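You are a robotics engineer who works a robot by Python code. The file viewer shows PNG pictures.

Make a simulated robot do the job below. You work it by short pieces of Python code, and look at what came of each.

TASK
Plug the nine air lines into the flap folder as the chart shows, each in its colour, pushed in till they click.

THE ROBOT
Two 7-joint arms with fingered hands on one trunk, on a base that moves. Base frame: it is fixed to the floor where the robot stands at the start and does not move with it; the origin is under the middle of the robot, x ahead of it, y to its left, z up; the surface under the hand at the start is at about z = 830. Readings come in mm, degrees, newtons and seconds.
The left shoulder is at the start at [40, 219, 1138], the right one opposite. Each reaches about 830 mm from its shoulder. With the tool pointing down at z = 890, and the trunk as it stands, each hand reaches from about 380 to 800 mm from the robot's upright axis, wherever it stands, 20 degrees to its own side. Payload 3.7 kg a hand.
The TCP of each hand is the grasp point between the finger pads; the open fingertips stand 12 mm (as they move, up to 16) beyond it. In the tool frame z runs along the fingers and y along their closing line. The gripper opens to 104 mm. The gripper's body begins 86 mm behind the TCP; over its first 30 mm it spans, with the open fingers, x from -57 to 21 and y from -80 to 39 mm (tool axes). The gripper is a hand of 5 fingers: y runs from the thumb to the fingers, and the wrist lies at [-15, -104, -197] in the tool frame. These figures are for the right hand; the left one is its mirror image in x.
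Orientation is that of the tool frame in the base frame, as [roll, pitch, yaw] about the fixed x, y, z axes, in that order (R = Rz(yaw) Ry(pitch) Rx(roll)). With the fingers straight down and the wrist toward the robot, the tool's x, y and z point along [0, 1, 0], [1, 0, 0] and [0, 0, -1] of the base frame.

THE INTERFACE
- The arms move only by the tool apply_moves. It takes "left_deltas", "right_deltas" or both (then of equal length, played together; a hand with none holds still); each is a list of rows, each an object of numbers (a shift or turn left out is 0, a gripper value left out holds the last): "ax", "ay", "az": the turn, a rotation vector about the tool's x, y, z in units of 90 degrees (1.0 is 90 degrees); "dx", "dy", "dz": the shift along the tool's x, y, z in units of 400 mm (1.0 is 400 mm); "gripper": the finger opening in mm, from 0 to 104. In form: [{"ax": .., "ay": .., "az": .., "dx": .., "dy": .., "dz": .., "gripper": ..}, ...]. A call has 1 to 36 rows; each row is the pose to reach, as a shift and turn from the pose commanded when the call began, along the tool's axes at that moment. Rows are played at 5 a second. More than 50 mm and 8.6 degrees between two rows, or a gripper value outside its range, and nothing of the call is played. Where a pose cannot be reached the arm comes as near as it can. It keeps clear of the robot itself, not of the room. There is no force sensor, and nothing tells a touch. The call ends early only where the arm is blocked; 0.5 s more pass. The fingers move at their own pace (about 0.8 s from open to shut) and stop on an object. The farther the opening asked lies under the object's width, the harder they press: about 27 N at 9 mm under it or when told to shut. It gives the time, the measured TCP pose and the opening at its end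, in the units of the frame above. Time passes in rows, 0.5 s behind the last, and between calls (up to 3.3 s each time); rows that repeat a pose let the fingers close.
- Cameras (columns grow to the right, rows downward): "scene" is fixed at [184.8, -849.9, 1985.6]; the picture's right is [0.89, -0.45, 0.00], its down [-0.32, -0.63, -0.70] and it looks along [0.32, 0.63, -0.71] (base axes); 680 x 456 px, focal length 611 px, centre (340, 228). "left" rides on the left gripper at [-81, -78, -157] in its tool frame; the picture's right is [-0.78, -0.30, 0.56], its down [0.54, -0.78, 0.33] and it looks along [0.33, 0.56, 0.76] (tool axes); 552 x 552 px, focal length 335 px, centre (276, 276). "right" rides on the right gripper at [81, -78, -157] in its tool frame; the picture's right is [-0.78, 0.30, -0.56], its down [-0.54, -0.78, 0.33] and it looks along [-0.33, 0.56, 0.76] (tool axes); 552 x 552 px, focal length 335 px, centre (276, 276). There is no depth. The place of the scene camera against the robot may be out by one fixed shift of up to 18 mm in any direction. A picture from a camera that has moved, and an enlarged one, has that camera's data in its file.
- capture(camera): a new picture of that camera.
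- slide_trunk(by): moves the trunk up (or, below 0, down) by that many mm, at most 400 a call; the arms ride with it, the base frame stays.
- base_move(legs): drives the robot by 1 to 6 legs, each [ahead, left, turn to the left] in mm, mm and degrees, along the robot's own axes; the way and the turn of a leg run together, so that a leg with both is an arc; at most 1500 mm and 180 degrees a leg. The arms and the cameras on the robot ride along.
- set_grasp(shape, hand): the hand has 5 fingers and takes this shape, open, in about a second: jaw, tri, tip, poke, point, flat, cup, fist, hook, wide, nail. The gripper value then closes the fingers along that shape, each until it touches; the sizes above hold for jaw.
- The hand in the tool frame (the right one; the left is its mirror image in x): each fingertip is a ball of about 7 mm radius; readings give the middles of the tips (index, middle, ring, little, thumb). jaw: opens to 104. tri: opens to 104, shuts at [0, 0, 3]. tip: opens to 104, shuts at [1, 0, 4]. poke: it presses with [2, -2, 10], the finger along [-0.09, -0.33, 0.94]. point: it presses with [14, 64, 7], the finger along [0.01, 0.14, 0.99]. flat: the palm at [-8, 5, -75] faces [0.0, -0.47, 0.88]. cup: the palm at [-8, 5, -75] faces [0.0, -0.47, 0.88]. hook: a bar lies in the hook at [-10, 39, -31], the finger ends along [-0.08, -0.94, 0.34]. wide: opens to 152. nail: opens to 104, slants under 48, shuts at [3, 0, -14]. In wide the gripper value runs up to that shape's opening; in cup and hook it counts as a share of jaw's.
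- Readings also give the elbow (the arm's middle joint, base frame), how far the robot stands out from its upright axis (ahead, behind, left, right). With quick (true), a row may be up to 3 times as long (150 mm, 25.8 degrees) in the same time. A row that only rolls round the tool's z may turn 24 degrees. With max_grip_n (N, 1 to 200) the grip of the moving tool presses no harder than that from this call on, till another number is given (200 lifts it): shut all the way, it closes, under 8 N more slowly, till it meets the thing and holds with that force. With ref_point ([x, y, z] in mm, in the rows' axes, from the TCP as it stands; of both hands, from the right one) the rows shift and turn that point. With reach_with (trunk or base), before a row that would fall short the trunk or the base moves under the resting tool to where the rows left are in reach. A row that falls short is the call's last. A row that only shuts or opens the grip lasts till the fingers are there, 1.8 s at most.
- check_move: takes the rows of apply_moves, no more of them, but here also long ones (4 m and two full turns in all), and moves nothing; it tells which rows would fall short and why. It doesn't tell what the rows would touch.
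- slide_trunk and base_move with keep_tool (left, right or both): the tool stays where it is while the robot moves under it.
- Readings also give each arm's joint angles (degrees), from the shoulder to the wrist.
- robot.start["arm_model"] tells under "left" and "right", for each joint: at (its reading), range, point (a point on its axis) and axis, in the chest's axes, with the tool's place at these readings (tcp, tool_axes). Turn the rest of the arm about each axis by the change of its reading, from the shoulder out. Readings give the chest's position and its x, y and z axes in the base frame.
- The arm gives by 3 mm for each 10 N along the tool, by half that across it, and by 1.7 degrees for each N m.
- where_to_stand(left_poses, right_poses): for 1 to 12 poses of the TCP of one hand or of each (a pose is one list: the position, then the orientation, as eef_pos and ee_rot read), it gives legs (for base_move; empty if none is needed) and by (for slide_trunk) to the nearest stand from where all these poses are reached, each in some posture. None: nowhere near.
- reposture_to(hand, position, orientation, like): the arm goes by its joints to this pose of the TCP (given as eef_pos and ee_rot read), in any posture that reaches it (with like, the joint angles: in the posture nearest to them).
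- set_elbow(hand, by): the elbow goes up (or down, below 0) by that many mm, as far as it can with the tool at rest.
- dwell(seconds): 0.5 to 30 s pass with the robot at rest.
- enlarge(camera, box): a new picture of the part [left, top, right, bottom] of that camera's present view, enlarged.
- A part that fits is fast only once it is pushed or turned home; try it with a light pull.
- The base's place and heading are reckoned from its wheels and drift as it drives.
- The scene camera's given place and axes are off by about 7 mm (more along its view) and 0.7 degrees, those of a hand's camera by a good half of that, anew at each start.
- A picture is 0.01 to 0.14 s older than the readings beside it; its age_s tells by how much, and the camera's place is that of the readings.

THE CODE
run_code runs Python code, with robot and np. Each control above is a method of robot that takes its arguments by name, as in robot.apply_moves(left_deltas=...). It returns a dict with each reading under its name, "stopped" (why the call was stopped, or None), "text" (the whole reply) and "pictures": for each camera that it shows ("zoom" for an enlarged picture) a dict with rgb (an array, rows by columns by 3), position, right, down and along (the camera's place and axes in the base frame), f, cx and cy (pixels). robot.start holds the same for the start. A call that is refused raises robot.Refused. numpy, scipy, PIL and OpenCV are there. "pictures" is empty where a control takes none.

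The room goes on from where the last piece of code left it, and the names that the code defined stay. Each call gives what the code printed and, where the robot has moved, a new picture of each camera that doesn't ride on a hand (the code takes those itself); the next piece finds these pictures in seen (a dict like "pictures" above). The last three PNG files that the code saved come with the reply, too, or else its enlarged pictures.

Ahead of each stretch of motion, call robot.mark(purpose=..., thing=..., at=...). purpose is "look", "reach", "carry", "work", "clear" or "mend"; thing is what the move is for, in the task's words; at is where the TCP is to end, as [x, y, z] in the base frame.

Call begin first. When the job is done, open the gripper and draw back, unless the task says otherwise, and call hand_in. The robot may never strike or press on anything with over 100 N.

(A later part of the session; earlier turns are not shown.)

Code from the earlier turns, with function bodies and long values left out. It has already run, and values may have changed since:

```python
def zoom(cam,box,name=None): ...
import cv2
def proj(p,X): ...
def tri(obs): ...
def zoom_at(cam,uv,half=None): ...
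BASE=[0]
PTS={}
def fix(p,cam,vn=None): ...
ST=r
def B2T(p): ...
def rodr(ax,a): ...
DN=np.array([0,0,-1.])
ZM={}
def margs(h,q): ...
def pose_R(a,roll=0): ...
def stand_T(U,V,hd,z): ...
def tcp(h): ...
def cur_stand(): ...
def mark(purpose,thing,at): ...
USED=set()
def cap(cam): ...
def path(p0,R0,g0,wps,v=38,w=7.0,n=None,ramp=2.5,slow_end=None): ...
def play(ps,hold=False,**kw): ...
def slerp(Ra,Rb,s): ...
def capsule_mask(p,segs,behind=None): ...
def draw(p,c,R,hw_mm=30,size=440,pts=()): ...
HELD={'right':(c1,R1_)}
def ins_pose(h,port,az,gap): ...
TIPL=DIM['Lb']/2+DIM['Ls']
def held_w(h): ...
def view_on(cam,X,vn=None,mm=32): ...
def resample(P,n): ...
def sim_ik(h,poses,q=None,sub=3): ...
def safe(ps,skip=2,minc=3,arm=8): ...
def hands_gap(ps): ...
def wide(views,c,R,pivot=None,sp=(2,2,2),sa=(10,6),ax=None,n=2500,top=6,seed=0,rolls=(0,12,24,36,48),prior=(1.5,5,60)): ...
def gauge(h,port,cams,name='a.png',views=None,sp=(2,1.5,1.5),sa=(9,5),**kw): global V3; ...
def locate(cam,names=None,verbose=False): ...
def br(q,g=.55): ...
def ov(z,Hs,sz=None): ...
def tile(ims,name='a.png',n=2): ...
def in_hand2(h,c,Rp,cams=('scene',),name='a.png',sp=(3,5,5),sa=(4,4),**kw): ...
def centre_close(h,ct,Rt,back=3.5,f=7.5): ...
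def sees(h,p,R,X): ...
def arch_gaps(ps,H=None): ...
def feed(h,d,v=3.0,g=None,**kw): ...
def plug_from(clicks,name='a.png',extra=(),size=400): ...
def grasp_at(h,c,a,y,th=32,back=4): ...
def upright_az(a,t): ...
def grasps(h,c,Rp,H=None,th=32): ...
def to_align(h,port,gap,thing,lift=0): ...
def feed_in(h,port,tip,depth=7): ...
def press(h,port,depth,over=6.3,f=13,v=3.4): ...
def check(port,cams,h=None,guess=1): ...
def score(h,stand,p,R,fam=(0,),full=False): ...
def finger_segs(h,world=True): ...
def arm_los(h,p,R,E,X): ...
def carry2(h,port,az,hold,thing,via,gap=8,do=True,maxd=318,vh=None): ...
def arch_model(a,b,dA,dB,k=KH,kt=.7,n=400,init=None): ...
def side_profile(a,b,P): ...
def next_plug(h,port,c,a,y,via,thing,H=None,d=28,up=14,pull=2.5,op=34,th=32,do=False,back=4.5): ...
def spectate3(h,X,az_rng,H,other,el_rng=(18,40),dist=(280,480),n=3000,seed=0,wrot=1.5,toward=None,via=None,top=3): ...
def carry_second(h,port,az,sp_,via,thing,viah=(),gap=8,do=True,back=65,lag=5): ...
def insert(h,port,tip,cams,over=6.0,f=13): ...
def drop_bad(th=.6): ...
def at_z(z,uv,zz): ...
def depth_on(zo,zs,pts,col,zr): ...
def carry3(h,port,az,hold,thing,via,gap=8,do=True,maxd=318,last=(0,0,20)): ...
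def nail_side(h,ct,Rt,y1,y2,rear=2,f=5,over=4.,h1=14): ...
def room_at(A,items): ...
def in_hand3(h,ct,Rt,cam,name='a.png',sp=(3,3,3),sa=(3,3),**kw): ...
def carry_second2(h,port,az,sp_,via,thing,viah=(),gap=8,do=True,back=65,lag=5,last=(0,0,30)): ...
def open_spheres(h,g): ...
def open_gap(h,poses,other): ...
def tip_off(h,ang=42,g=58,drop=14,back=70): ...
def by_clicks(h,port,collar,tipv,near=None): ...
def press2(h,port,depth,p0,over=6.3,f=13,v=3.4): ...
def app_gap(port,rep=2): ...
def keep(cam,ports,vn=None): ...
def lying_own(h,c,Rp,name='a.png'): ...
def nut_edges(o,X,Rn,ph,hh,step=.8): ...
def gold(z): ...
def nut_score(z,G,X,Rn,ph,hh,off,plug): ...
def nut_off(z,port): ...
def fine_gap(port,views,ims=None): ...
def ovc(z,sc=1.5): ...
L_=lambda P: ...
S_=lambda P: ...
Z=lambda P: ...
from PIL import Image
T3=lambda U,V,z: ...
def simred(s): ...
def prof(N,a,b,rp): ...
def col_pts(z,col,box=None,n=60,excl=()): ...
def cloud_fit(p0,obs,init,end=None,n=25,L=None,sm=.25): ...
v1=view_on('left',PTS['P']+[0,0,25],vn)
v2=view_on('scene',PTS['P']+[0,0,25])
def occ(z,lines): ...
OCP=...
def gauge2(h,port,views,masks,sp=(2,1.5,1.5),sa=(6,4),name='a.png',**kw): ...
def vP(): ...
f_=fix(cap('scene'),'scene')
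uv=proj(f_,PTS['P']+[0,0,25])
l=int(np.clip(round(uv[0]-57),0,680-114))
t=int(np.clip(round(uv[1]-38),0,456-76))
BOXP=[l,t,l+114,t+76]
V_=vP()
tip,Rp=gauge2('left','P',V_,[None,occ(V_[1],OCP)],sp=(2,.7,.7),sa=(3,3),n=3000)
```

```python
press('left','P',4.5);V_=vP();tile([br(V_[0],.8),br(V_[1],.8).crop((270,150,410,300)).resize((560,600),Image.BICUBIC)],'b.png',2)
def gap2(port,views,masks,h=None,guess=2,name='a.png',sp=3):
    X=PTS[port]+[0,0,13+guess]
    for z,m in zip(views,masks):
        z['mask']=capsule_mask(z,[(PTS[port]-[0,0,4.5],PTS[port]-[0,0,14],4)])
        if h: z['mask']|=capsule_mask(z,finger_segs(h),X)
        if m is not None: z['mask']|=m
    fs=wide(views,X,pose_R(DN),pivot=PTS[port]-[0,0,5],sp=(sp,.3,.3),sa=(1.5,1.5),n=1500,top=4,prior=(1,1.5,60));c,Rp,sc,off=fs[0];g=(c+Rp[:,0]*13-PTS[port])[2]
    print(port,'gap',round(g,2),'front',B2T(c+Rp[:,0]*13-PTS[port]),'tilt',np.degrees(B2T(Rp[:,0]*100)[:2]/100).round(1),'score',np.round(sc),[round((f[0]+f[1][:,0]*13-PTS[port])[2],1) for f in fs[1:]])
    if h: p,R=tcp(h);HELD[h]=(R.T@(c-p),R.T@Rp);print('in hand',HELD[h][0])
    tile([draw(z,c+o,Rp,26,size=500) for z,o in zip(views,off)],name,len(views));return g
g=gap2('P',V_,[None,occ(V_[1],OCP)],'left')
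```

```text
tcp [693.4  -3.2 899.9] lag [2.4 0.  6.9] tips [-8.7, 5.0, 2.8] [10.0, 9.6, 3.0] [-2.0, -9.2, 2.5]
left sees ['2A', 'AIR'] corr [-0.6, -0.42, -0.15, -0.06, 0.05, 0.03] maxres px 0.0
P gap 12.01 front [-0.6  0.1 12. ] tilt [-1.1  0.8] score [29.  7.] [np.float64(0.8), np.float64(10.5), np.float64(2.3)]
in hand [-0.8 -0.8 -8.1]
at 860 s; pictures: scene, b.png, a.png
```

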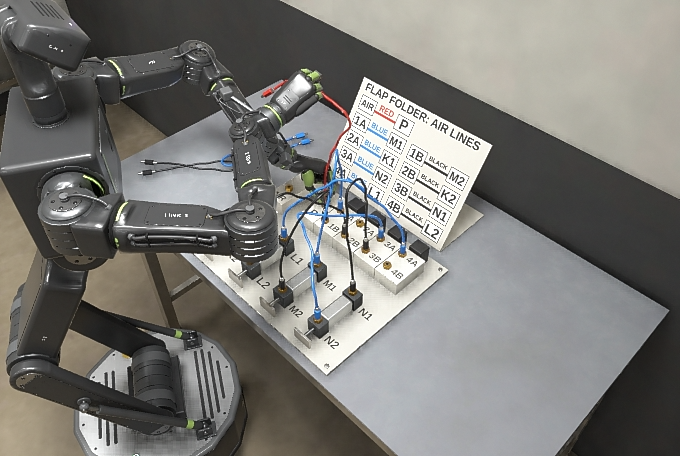

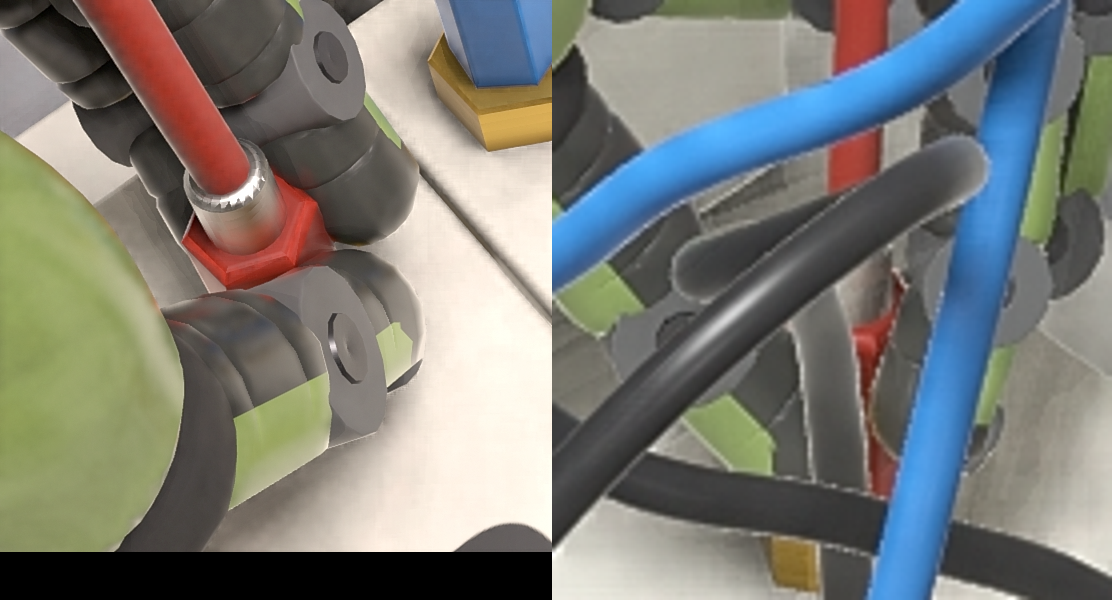

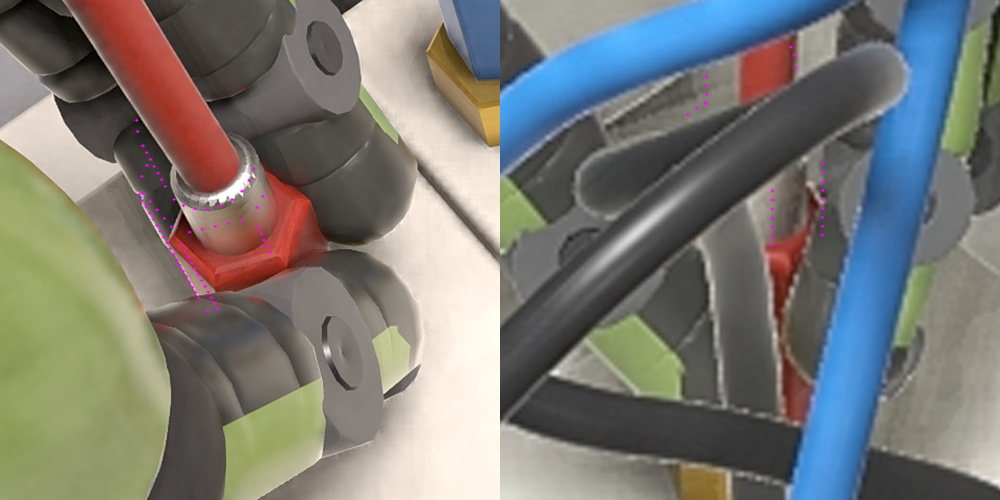

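```python
g=gap2('P',V_,[None,occ(V_[1],OCP)],'left',guess=.7,sp=.8);c,Rp=held_w('left');ims=[]
for g_ in (0,2):
    cc=PTS['P']+[0,0,13+g_];ax=np.cross(Rp[:,0],DN);Ru=rodr(ax/np.linalg.norm(ax),np.arcsin(np.linalg.norm(ax)))@Rp
    for z in V_: ims.append(draw(dict(z,mask=None),cc,Ru,22,size=400))
tile(ims,'b.png',4)
```

```text
P gap 0.8 front [-0.   0.1  0.8] tilt [-0.8  1.3] score [25.  8.] [np.float64(0.7), np.float64(1.6), np.float64(1.9)]
in hand [ 3.6 -1.5  2.2]
at 860 s; pictures: a.png, b.png
```

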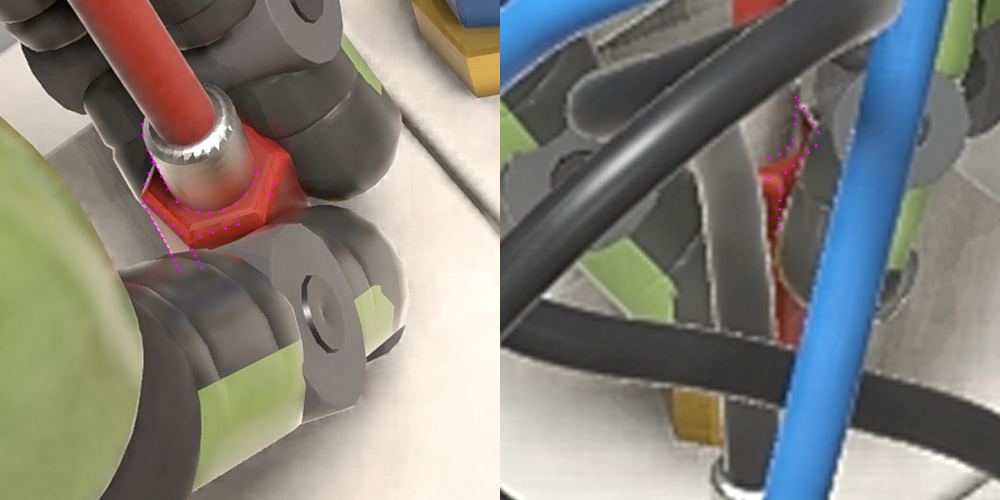

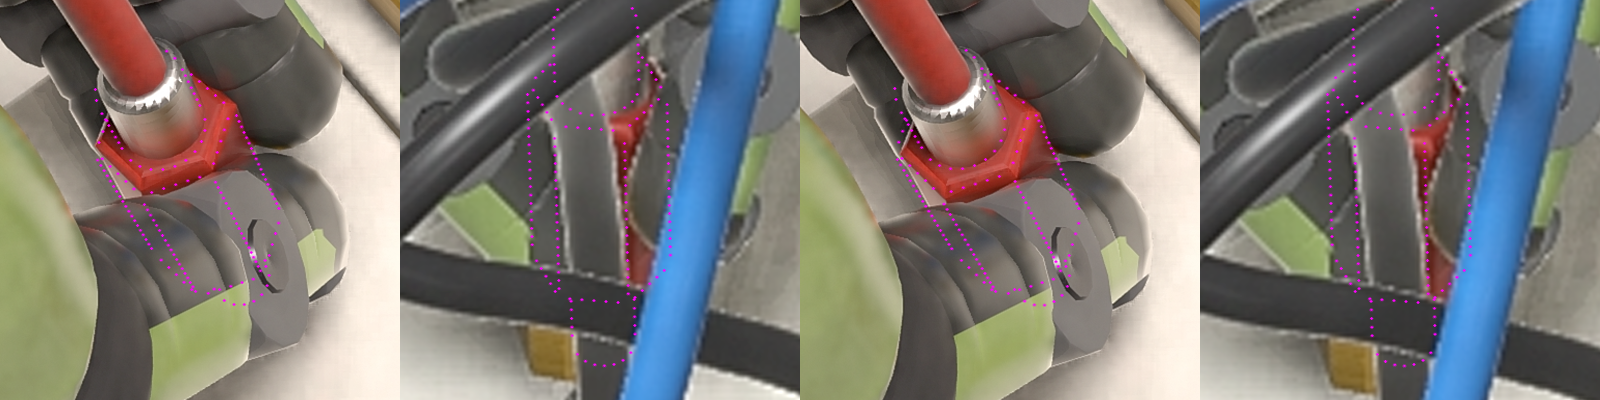

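```python
feed('left',T3(-1.0,1.7,-.8));V_=vP();g=gap2('P',V_,[None,occ(V_[1],OCP)],'left',guess=.4,sp=.7)
```

```text
tcp [691.9  -3.4 900.3] lag [ 1.9 -1.8  8.1] rot [-0.2 -0.5 -0. ] tips [-8.5, 3.8, 3.1] [8.6, 11.3, 4.0] [-2.2, -9.3, 2.8]
left sees ['2A', 'AIR'] corr [-1.28, -1.18, 0.41, -0.14, 0.07, -0.01] maxres px 0.0
P gap -0.22 front [ 0.4 -0.1 -0.2] tilt [-0.2  0. ] score [27.  6.] [np.float64(0.0), np.float64(0.3), np.float64(0.0)]
in hand [ 5.  -0.   3.3]
at 860 s; pictures: scene, a.png
```

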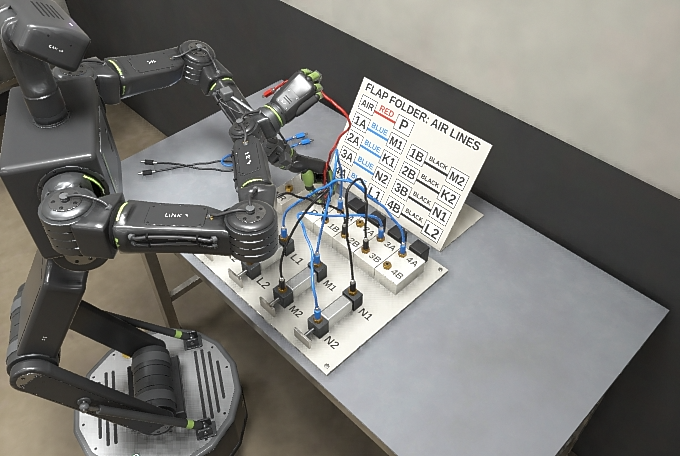

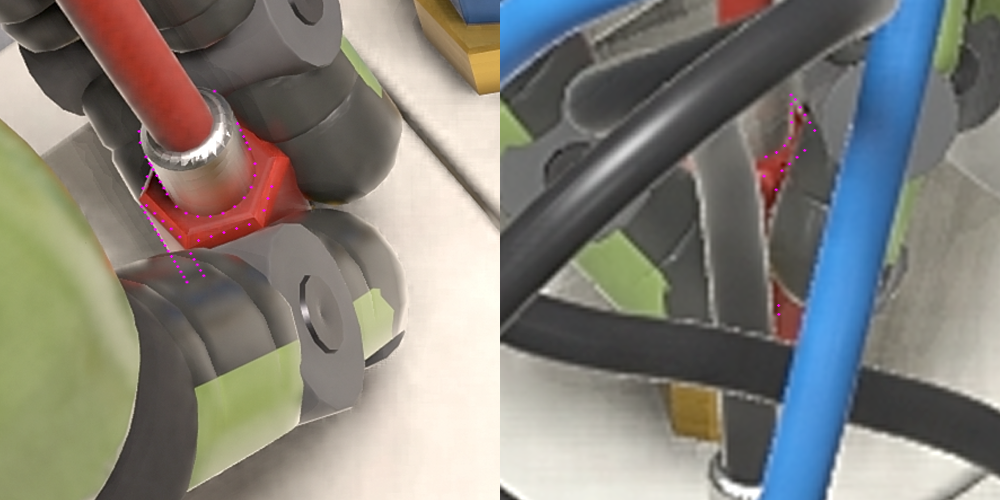

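```python
USED.add('P');za=zoom_at('scene',(272,92));zd=zoom_at('right',(45,505),60);zs_=fix(zoom('scene',[230,50,410,170]),'scene');tile([za,zd,zs_,cap('right')],'a.png',2);print(ST['right_fingertips'])
```

```text
[[8.5, 6.0, 4.5], [-7.8, 3.8, 6.0], [-24.9, -4.0, -65.1], [-37.3, -4.9, -70.0], [1.5, -11.9, 4.8]]
at 860 s; pictures: a.png
```

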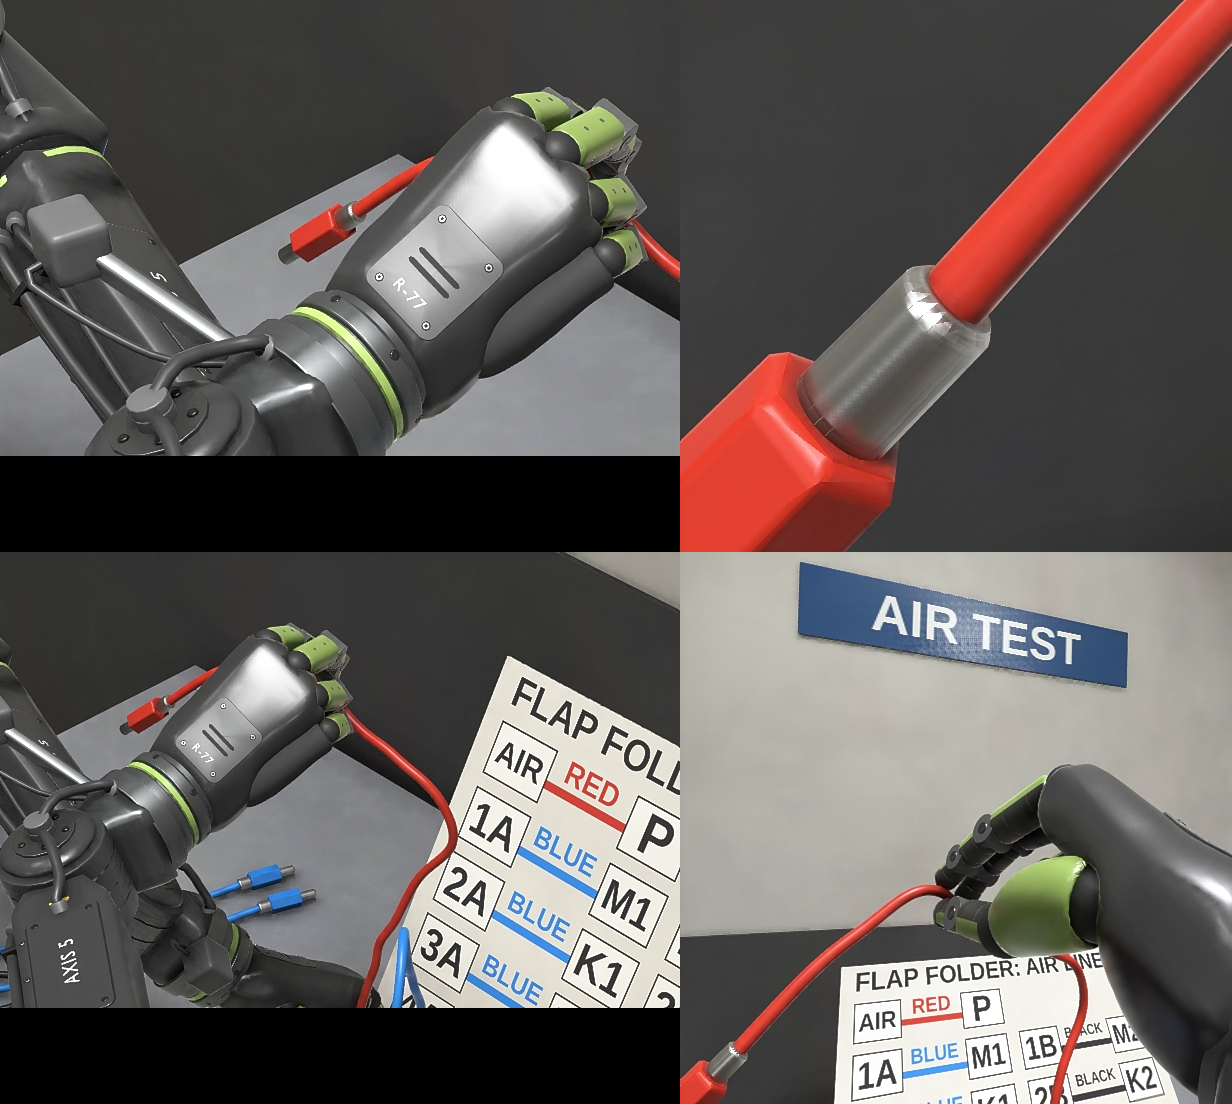

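```python
c,Rp=plug_from([('scene',za,(354,211),(318,235)),('right',zd,(955-680,300),(745-680,525))])
Cu=c-Rp[:,0]*27;pr=tcp('right')[0];fr_=fix(cap('right'),'right');fl_=fix(cap('left'),'left')
obs=[(zs_,col_pts(zs_,'red',(165,100,462,456),70)),(fr_,col_pts(fr_,'red',(70,320,420,552),50,excl=[(230,440,330,475)])),(fl_,col_pts(fl_,'red',(150,0,280,320),30,excl=[(0,0,150,120)]))]
H=cloud_fit(Cu,obs,np.array([Cu,pr,T3(715,-40,1120),T3(700,-10,1030),PTS['P']+[0,0,40]]),end=PTS['P']+[0,0,40]);tile([ov(zs_,[H]),ov(fr_,[H]),ov(fl_,[H])],'b.png',3);Y=grasps('left',c,Rp,H=resample(H,100))
```

```text
clicks [0.2, 0.2] [1.4, 1.4] len 17.2
plug [ 662.6  150.9 1165.3] axis [-0.73, 0.48, -0.48] score [78. 15.]
cost 39 [[679, 141, 1176], [687, 113, 1204], [696, 79, 1224], [706, 42, 1222], [713, 9, 1199], [725, -22, 1177], [734, -49, 1149], [732, -38, 1113], [722, -19, 1078], [713, -7, 1041], [706, 1, 1002], [699, 3, 963], [693, 0, 923]]
4 az -124 reach 15 hands 68 hose (12, 8) room 204 {}
at 860 s; pictures: a.png, b.png
```

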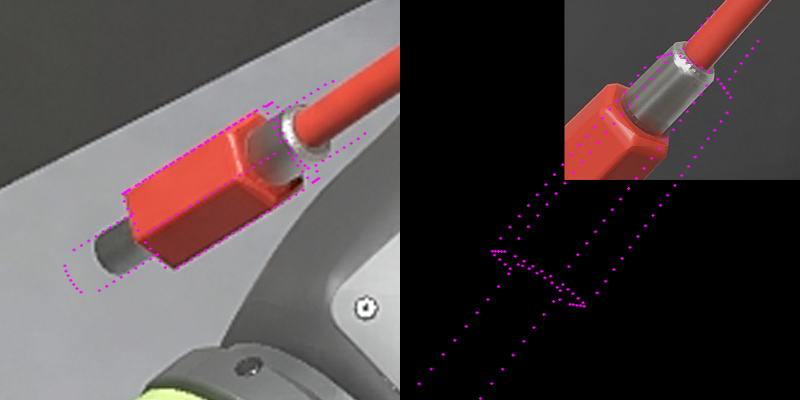

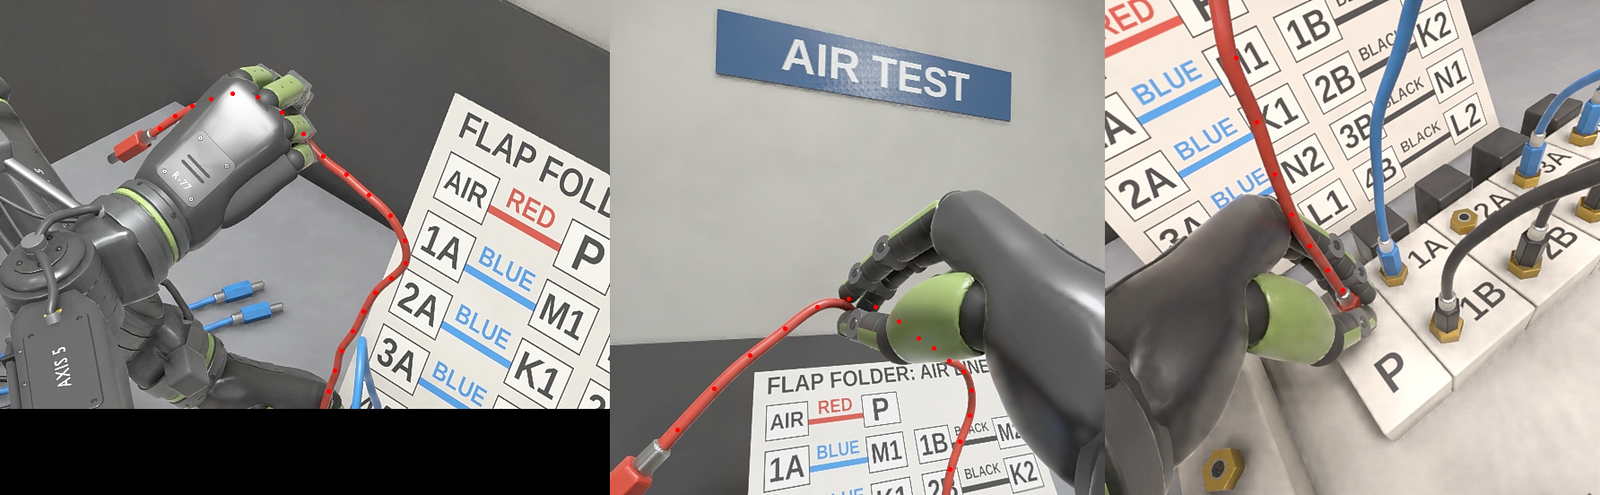

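```python
F1,F2=fix(dict(za,base=BASE[0]),'scene'),fix(dict(zd,base=BASE[0]),'right');F1['slack']=.15;F2['slack']=1.0;Cu,e=tri([(F1,354,211),(F2,275,300)]);a=T3(-20,68,-70);a/=np.linalg.norm(a)
F2=view_on('right',Cu+a*10,mm=22)
fs=wide([F1,F2],Cu+a*27,pose_R(a),pivot=Cu,sp=(1.5,1.5,1.5),sa=(5,5),n=3000,prior=(3,10,60));c,Rp,sc,off=fs[0];print(B2T(c),B2T(Rp[:,0]*100),np.round(sc));tile([draw(z,c+o,Rp,size=400) for z,o in zip([F1,F2],off)],'a.png',2)
H[0]=c-Rp[:,0]*27;Hr=resample(H,100);Y=grasps('left',c,Rp,H=Hr)
for k in range(6):
    p,R,t=grasp_at('left',c,Rp[:,0],Y[k],31,4.5);print(k,upright_az(Rp[:,0],t),int(score('left',stand_T(*cur_stand()),p,R)),hands_gap({'left':[(p,R)]}),B2T(p+R@ZM['left']['wt']).round())
```

```text
[ 669.7  161.8 1156.3] [-26.4  71.3 -65. ] [118.  34.]
3 az -78 reach 4 hands 0 hose (13, 8) room 245 {}
4 az -138 reach 19 hands 40 hose (13, 8) room 224 {}
0 102 -99 11 [ 825.   -7. 1167.]
1 42 -40 -11 [ 682.  -68. 1159.]
2 -18 -28 -45 [ 571.  -19. 1257.]
3 -78 3 0 [ 603.   90. 1364.]
4 -138 18 39 [ 747.  151. 1373.]
5 162 -99 22 [ 858.  102. 1274.]
at 860 s; pictures: a.png
```

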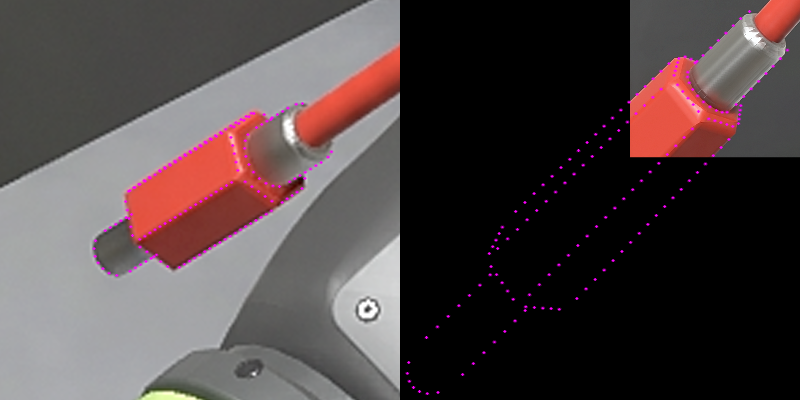

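```python
Hp=np.vstack([Hr,[c+Rp[:,0]*s for s in (-14,0,14,27)]])
via=[(T3(690,125,937),.0),(T3(702,235,975),.2),(T3(752,268,1100),.65)]
ps=next_plug('left','P',c,Rp[:,0],Y[4],via,'red line AIR-P',H=Hp,d=30,up=12,th=31)
o=sim_ik('left',ps['left']);print([int(margs('left',a[0])) for a in o]);print([a[0].round().tolist() for a in o[::5]])
```

```text
left 30 rows {'table': 79, 'board': 20, 'chart': 114, 'wall': 229, 'plugs': 19} arm 168 q [ 115.   31. -105.   69.  119. -100.   33.] elbow [ 605.  405. 1336.] margin 11 max j2 72
hands 39 pre [ 708.  182. 1174.] {} [0, 3, 15, 17, 14, 23, 35, 33, 31, 39, 46, 63, 87, 108, 112, 103, 86, 71, 52, 40, 29, 21, 14, 12]
[42, 42, 42, 42, 42, 42, 42, 42, 42, 38, 33, 28, 26, 24, 24, 25, 28, 34, 37, 39, 34, 28, 22, 17, 12, 11, 12, 13, 14, 15]
[[78.0, 31.0, -104.0, 96.0, 26.0, -52.0, 113.0], [79.0, 31.0, -104.0, 97.0, 27.0, -52.0, 112.0], [81.0, 45.0, -106.0, 110.0, 26.0, -52.0, 111.0], [98.0, 72.0, -113.0, 119.0, 59.0, -43.0, 75.0], [113.0, 57.0, -107.0, 84.0, 106.0, -81.0, 28.0], [115.0, 29.0, -105.0, 59.0, 118.0, -104.0, 25.0]]
at 860 s; pictures: scene
```

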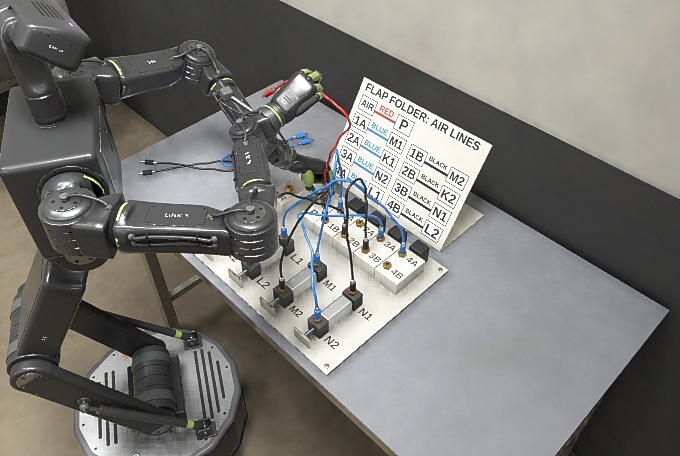

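```python
ps=next_plug('left','P',c,Rp[:,0],Y[4],via,'red line AIR-P',H=Hp,d=30,up=12,th=31,do=True)
p,R=tcp('left');ct,Rt=in_hand3('left',R.T@(c-p),R.T@Rp,'scene');print('roll',np.degrees(np.arctan2(Rt[1,2],Rt[1,1]))%60)
tile([cap('left'),cap('right'),view_on('scene',PTS['P']+[0,0,13])],'b.png',3)
```

```text
left 30 rows {'table': 79, 'board': 20, 'chart': 114, 'wall': 229, 'plugs': 19} arm 168 q [ 115.   31. -105.   69.  119. -100.   33.] elbow [ 605.  405. 1336.] margin 11 max j2 72
hands 39 pre [ 708.  182. 1174.] {} [0, 3, 15, 17, 14, 23, 35, 33, 31, 39, 46, 63, 87, 108, 112, 103, 86, 71, 52, 40, 29, 21, 14, 12]
left t 867.6 tcp [ 672.4  157.2 1160.4] gap 34.9 q [ 115.   31. -105.   70.  119. -100.   34.] elbow [ 604.6  411.3 1338. ] chest z 1219.6
   err [-0.4 -0.4 -1. ] [-0.2 -0.1  0.2]
own [1.6 1.5 6.3] [104.] other [ 3.7 -0.2  6.2] [114.] -> [1.5 1.3 6. ] theta 30.1 ay -0.2 | back 3.3 off-axis 0.2 side 1.3
roll 59.7338965455469
at 868 s; pictures: scene, a.png, b.png
```

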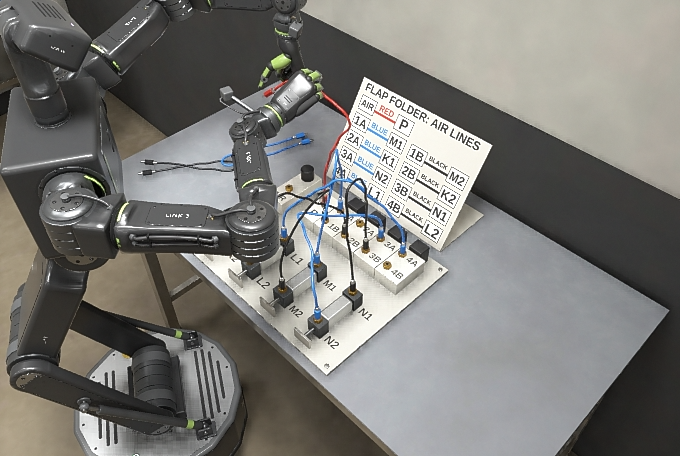

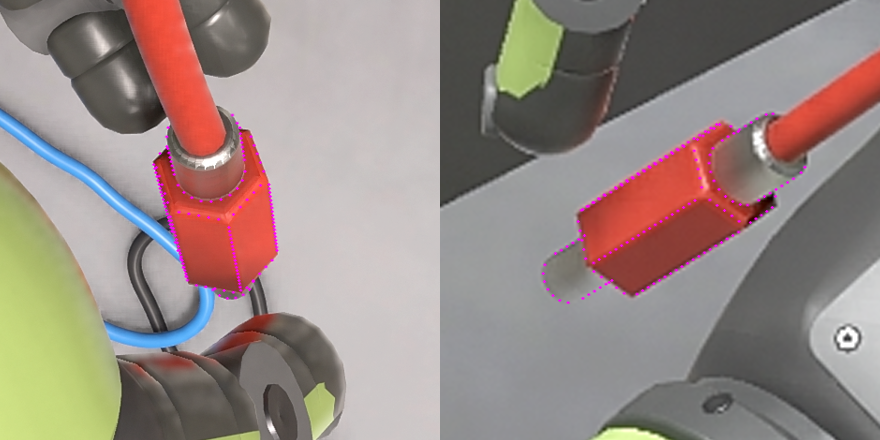

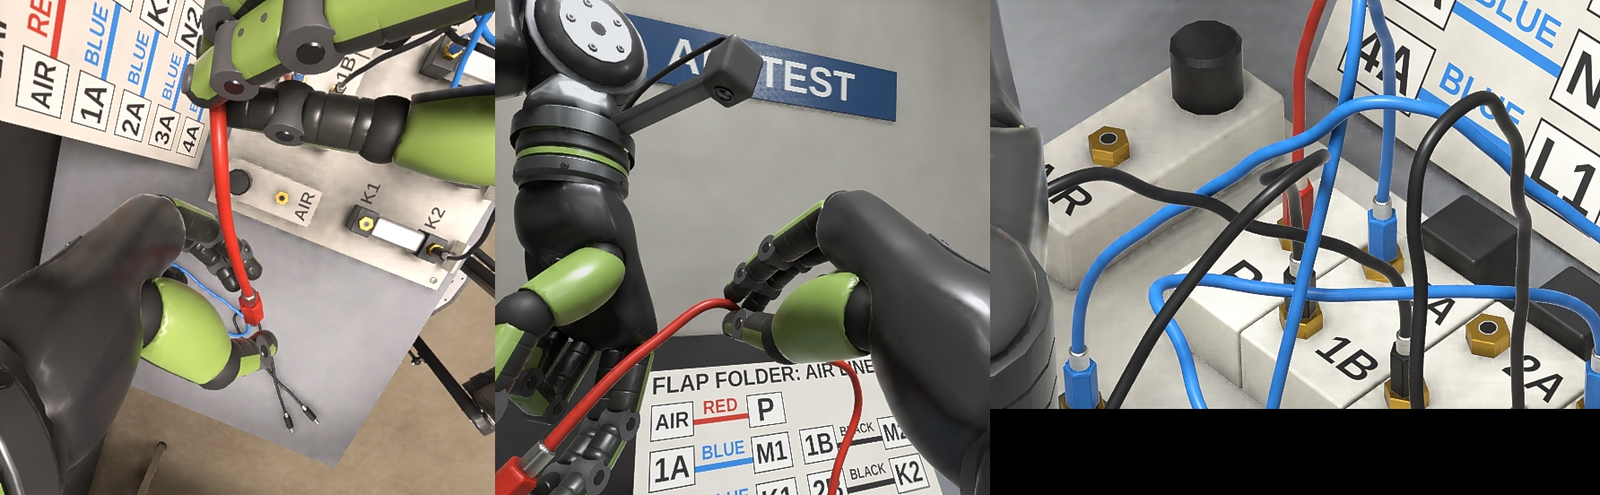

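```python
c,Rp=centre_close('left',ct,Rt,back=4.5);T=np.array(ST['left_fingertips']);w=(T[0,1]+T[1,1])/2-T[4,1];print(w)
p,R=tcp('left');HELD['left']=(R.T@(c-p),R.T@Rp)
rows=tip_off('right',ang=32,g=56,drop=10,back=100);ps={'right':rows};ok=safe(ps);print(hands_gap(ps),arch_gaps(ps),B2T(rows[-1][0]),sees('right',*rows[-1][:2],PTS['AIR']+[0,0,15]))
if ok and 18<w<27 and hands_gap(ps)>15 and min([v[0] for v in arch_gaps(ps).values()]+[99])>5:
    mark('clear','red line AIR-P',rows[-1][0]);play(ps);print(ST['left_fingertips'])
    tile([cap('left'),cap('right')],'b.png',2);c,Rp=held_w('left');ct,Rt=in_hand2('left',c,Rp,sp=(2,1.5,1.5),sa=(7,4));HELD['left']=(ct,Rt)
```

```text
left t 869.9 tcp [ 674.5  156.9 1161.3] gap 7.3 q [ 115.   31. -105.   69.  119. -100.   34.] elbow [ 606.9  408.7 1334.8] chest z 1219.6
[-7.7, 6.4, 2.7] [8.4, 8.5, 3.7] [-0.6, -14.9, 2.6]
22.35
right 12 rows {'table': 316, 'board': 262, 'chart': 286, 'wall': 348, 'plugs': 218} arm 236 q [ 122.   40. -112.  118.   36.  -25.  113.] elbow [ 204. -256. 1348.] margin 26 max j2 40
39 {} [ 617.7   16.  1220.6] (array([153., 533.]), 490, np.False_)
right t 873.8 tcp [ 617.4   14.5 1219.9] gap 54.8 q [ 122.   40. -112.  118.   36.  -25.  113.] elbow [ 202.6 -251.9 1353.3] chest z 1222.0
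   err [-0.3 -1.5 -0.7] [-0.2 -0.2  0. ]
[[-9.4, 5.9, 3.1], [8.6, 9.6, 4.4], [24.8, -5.9, -66.3], [36.5, -6.0, -69.7], [0.7, -13.9, 3.4]]
in hand [ 4.2 -2.4  7. ] theta 29.5 ay -14.7 | pinch is back 5.9 off-axis -1.7 side -2.4 score [36. 58.] off [[0.0, 0.0, -0.0], [0.0, -0.3, 0.5]]
    {'index': [-11.9, 9.9, 8.3], 'middle': [-3.2, -5.1, 12.0], 'thumb': [-1.8, 1.3, -11.5]}
at 876 s; pictures: scene, b.png, a.png
```

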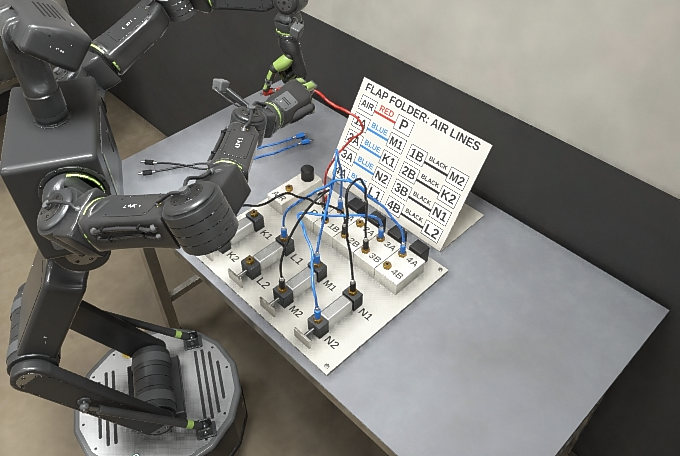

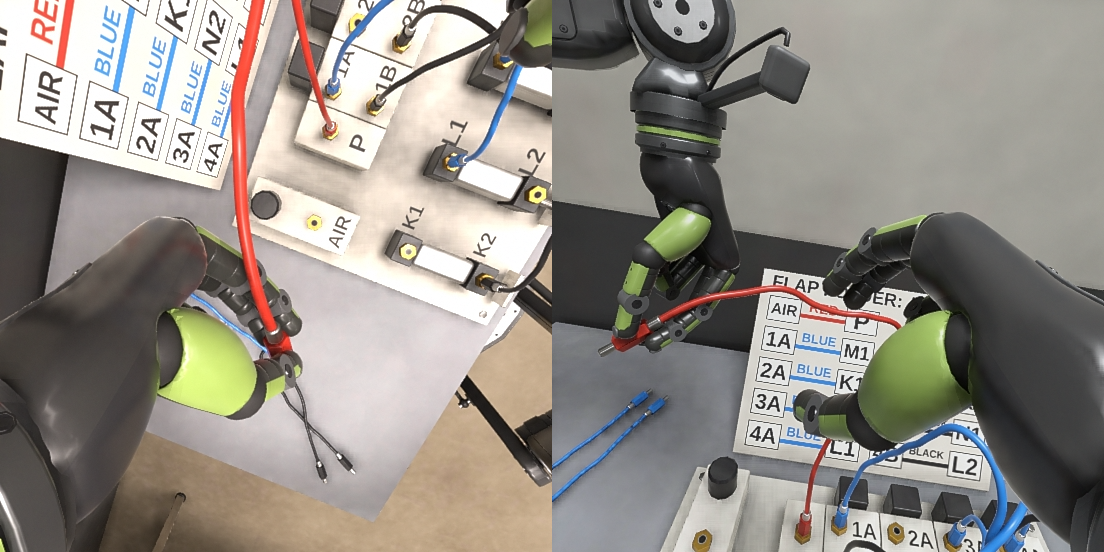

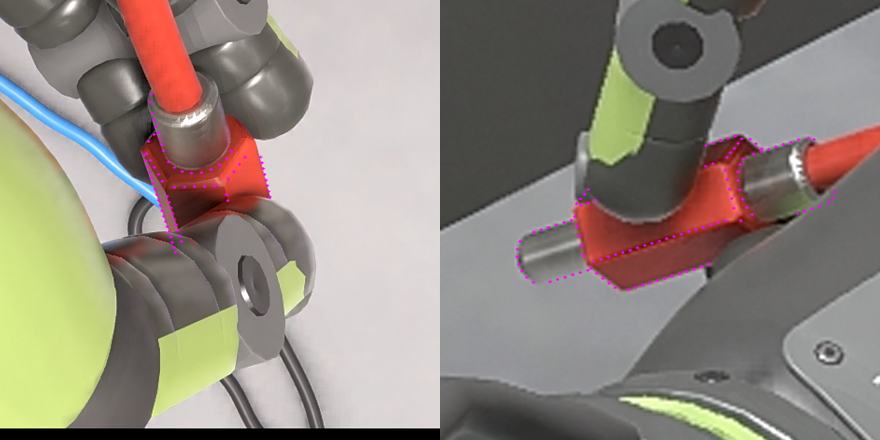

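```python
ct,Rt=HELD['left'];Rt2=rodr(np.cross(Rt[:,0],[0,1,0])/np.linalg.norm(np.cross(Rt[:,0],[0,1,0])),np.radians(7))@Rt;print(Rt2[:,0]);HELD['left']=(ct,Rt2)
pI,RI=ins_pose('left','AIR',-107,14);p0,R0_=tcp('left')
ps={'left':path(p0,R0_,0,[(T3(672,150,1060),slerp(R0_,RI,.6),0,26),(pI+T3(0,3,24),RI,0,22),(pI,RI,0,12)])};ok=safe(ps);print(hands_gap(ps),arch_gaps(ps))
if ok and hands_gap(ps)>20:
    mark('carry','red line AIR-P',pI);play(ps);print(ST['left_fingertips'])
    tip,Rp=gauge('left','AIR',('left','scene','right'),sp=(2,2,2),sa=(9,8),n=3500)
```

```text
[ 0.5 -0.1  0.9]
left 15 rows {'table': 112, 'board': 37, 'chart': 140, 'wall': 267, 'plugs': 89} arm 236 q [  78.   58. -103.  115.   27.  -31.   98.] elbow [ 589.  545. 1180.] margin 17 max j2 59
75 {}
left t 880.0 tcp [669.4 112.2 930.8] gap 4.8 q [  79.   58. -104.  115.   26.  -31.   99.] elbow [ 590.7  549.1 1182.1] chest z 1223.2
   err [ 0.   0.3 -1.2] [-0.  -0.1 -0.1]
[[-9.5, 5.9, 3.7], [8.7, 7.8, 4.0], [25.0, -3.8, -65.3], [36.5, -6.0, -69.7], [0.3, -13.7, 3.2]]
left sees ['2A', '4B'] corr [-0.03, -0.96, 0.35, -0.06, -0.04, -0.06] maxres px 0.0
right sees ['2A'] corr [0.25, -0.15, 0.17, -0.04, -0.08, -0.01] maxres px 0.0
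tip-port (U,V,z) [-5.26, 2.29, 13.77] tilt [-7.4  3.4] score [38. 60. 58.] in hand [ 3.3 -4.1  6.5] theta 28.6 ay -15.9
   others [([-5.3, 2.3, 13.7], 153), ([-5.3, 2.3, 13.7], 151), ([-5.3, 2.3, 13.8], 150)]
at 880 s; pictures: scene, a.png
```

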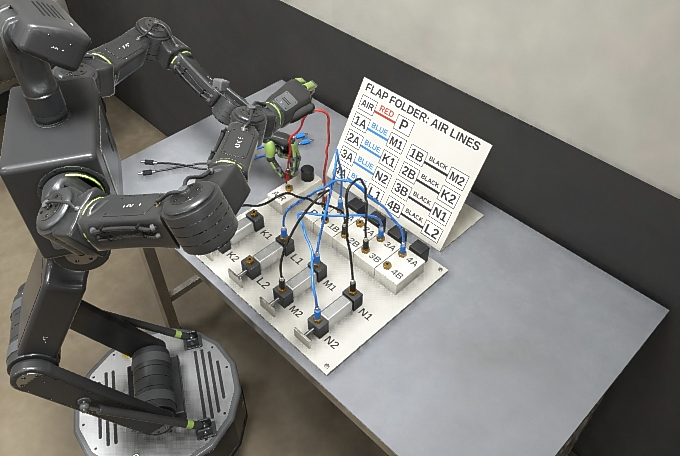

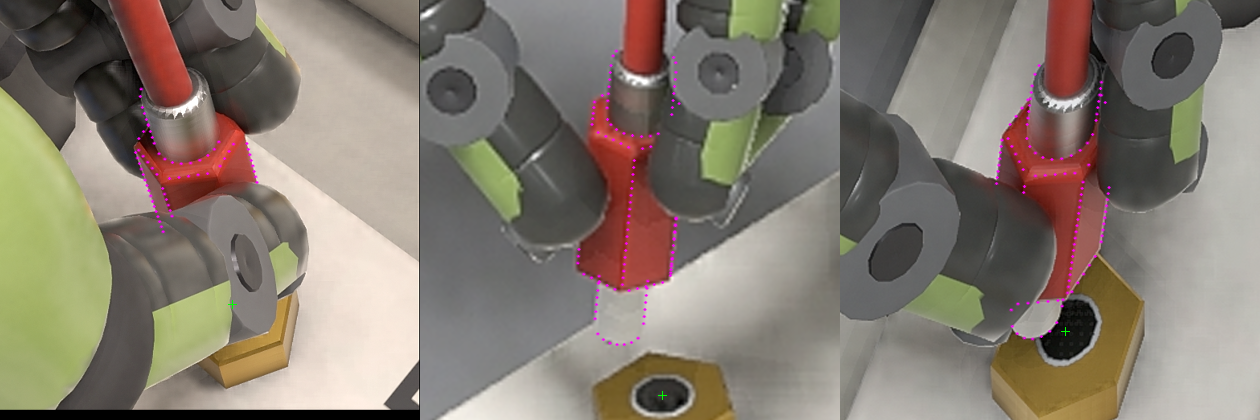

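```python
to_align('left','AIR',3.5,'red plug into AIR');tip,Rp=gauge('left','AIR',('left','scene','right'),sp=(1.5,1.2,1.2),sa=(4,4))
```

```text
left 2 rows {'table': 97, 'board': 32, 'chart': 139, 'wall': 344, 'plugs': 88} arm 207 q [ 67.  59. -97. 116.   5. -32. 108.] elbow [ 578.  554. 1152.] margin 28 max j2 59
168 {}
left t 880.9 tcp [670.7 112.6 922.2] gap 4.8 q [ 67.  60. -97. 116.   6. -32. 107.] elbow [ 575.   555.7 1150.1] chest z 1223.2
   err [0.6 0.6 1. ] [ 0.1 -0.  -0.2]
left sees ['2A', '4B'] corr [-0.65, -0.06, -0.5, -0.05, 0.12, -0.03] maxres px 0.01
right sees ['2A'] corr [0.24, -0.12, 0.16, -0.03, -0.08, -0.01] maxres px 0.0
tip-port (U,V,z) [0.52, 0.98, 3.79] tilt [0.  0.1] score [38. 46. 50.] in hand [ 3.8 -4.5  7. ] theta 28.6 ay -15.9
   others [([0.5, 0.9, 3.8], 134), ([0.6, 0.9, 3.8], 131), ([0.5, 1.0, 3.8], 99)]
at 881 s; pictures: scene, a.png
```

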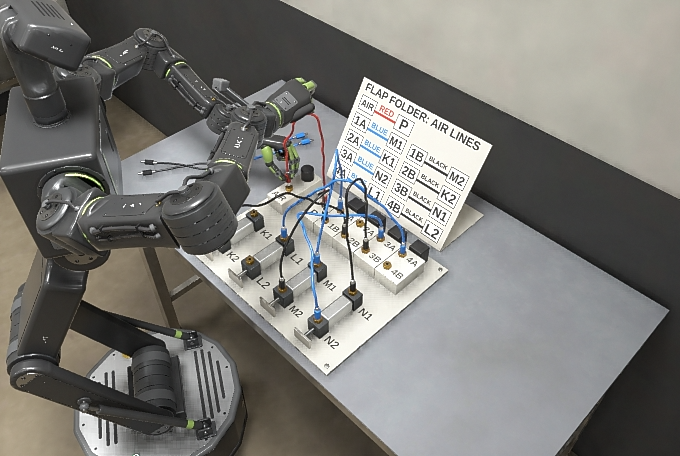

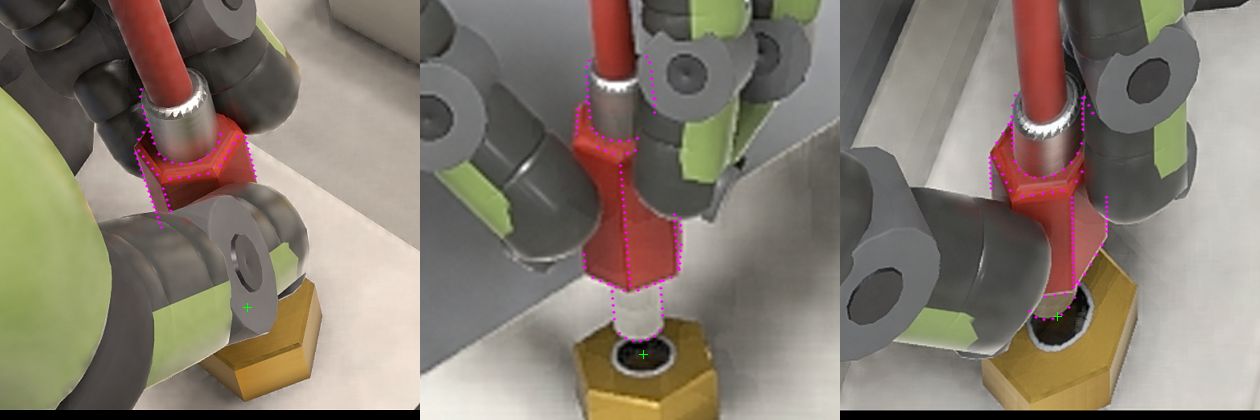

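```python
insert('left','AIR',tip,('left','scene','right'))
```

```text
tcp [669.5 111.2 913.3] lag [-0.1  0.2  2.9] tips [-9.5, 5.9, 3.7] [8.7, 7.8, 4.0] [-0.9, -14.0, 3.2]
left sees ['2A', '4B'] corr [-0.41, 0.55, -0.79, 0.01, 0.13, 0.05] maxres px 0.01
right sees ['2A'] corr [0.24, -0.13, 0.16, -0.03, -0.07, -0.01] maxres px 0.0
tip-port (U,V,z) [-0.14, -0.43, -4.33] tilt [0.4 1.9] score [37. 30. 39.] in hand [ 3.1 -3.5  6.8] theta 30.5 ay -16.6
   others [([-0.4, -0.3, -4.5], 105), ([-0.4, -0.4, -4.4], 105), ([-0.7, -0.4, -4.3], 86)]
tcp [668.9 111.  904.8] lag [ 0.1  1.4 10.1] tips [-9.5, 5.9, 3.7] [8.5, 7.3, 4.3] [-3.6, -12.9, 2.9]
left sees ['2A', '4B'] corr [-0.14, 0.57, -0.45, 0.0, 0.07, 0.05] maxres px 0.01
right sees ['2A'] corr [0.05, 0.27, -0.01, 0.06, -0.01, 0.04] maxres px 0.0
AIR gap 3.84 tilt [0.5 2.9] score [28. 28. 40.] [np.float64(3.5), np.float64(3.8)]
at 884 s; pictures: scene, b.png, a.png
```

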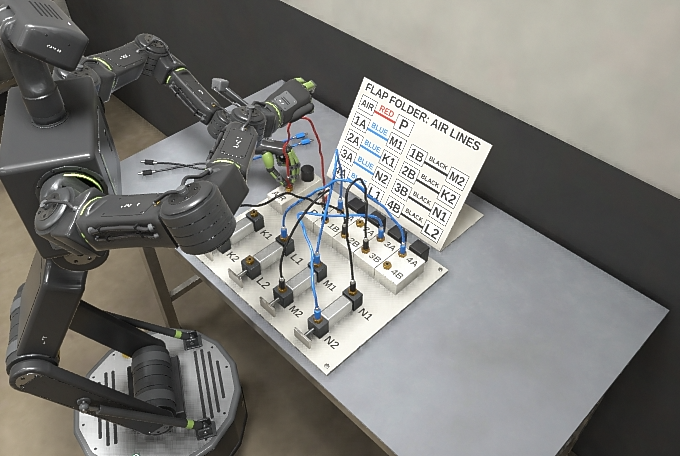

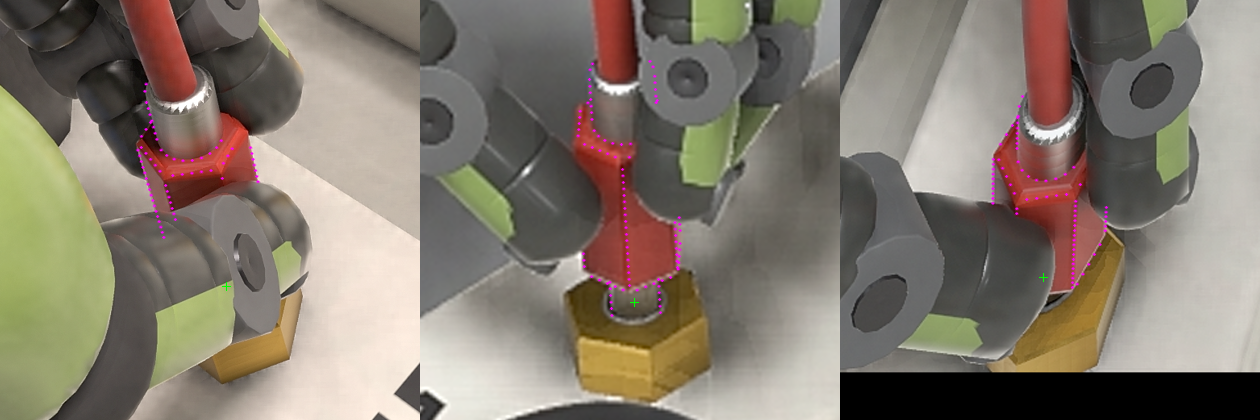

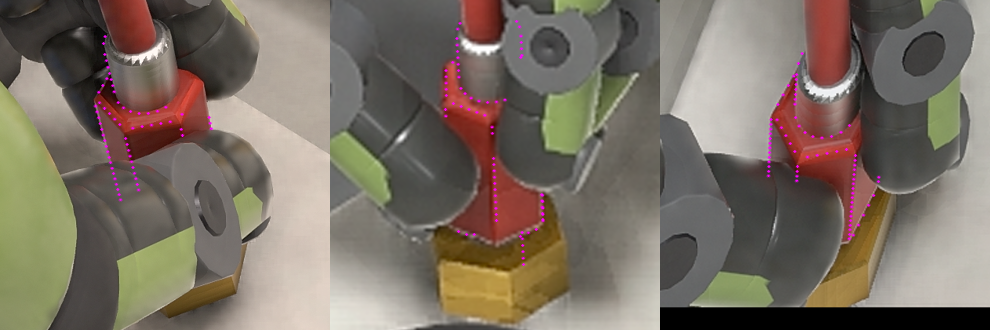

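```python
feed('left',T3(.4,2.5,0));g=check('AIR',('left','scene','right'),'left',guess=1.5)
```

```text
tcp [669.9 112.9 902.3] lag [0.7 0.8 7.6] rot [-0.1 -0.1 -0.3] tips [-9.5, 5.9, 3.7] [8.5, 7.3, 4.3] [-3.1, -11.9, 2.5]
left sees ['2A', '4B'] corr [-0.33, -0.21, -0.27, -0.05, 0.06, 0.0] maxres px 0.0
right sees ['2A'] corr [-0.23, -0.35, -0.09, -0.08, 0.06, -0.05] maxres px 0.0
AIR gap -0.9 tilt [-0.7  1. ] score [28. 10. 32.] [np.float64(-1.2), np.float64(-1.3)]
at 885 s; pictures: scene, a.png
```

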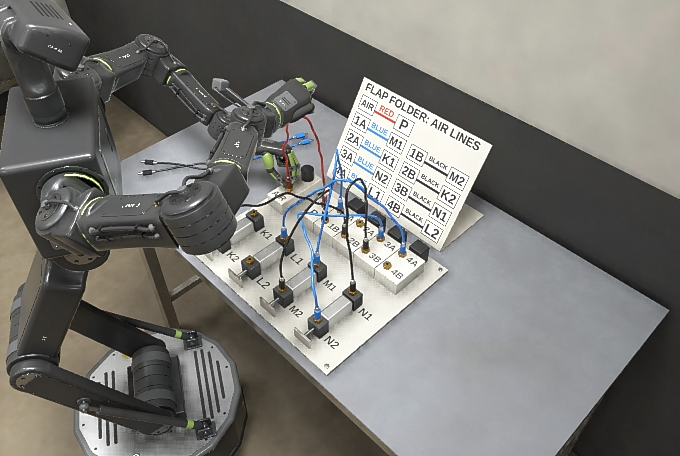

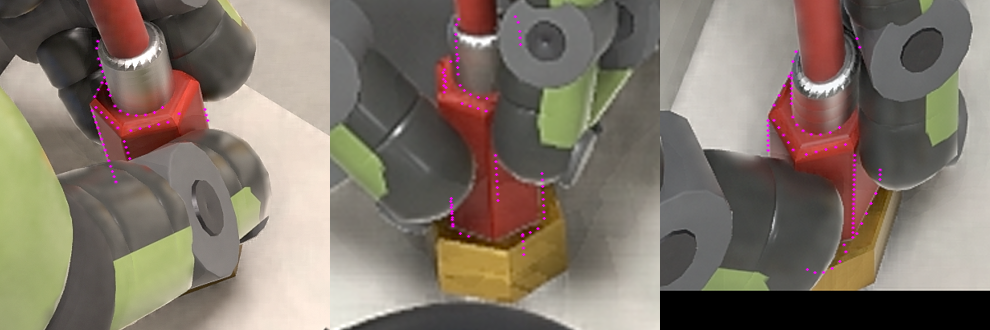

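```python
V_=[view_on(c_,PTS['AIR']+[0,0,13],locate(c_) if c_!='scene' else None) for c_ in ('left','scene','right')]
g=gap2('AIR',V_,[None]*3,'left',guess=1,sp=.8,name='b.png')
z=V_[1];u,v=proj(z,PTS['AIR']+[0,0,8]);z1=view_on('scene',PTS['1A']+[0,0,13]);u1,v1_=proj(z1,PTS['1A']+[0,0,8])
tile([br(z,.6).crop((int(u-40),int(v-45),int(u+40),int(v+45))).resize((640,720),Image.BICUBIC),br(z1,.6).crop((int(u1-40),int(v1_-45),int(u1+40),int(v1_+45))).resize((640,720),Image.BICUBIC)],'a.png',2)
```

```text
left sees ['2A', '4B'] corr [-0.33, -0.2, -0.27, -0.04, 0.06, -0.01] maxres px 0.0
right sees ['2A'] corr [-0.23, -0.35, -0.09, -0.08, 0.06, -0.05] maxres px 0.0
AIR gap -0.8 front [ 0.3 -0.9 -0.8] tilt [-0.2  1. ] score [29. 13. 32.] [np.float64(-0.8), np.float64(-1.2), np.float64(-0.9)]
in hand [ 2.  -2.4  7.1]
at 885 s; pictures: b.png, a.png
```

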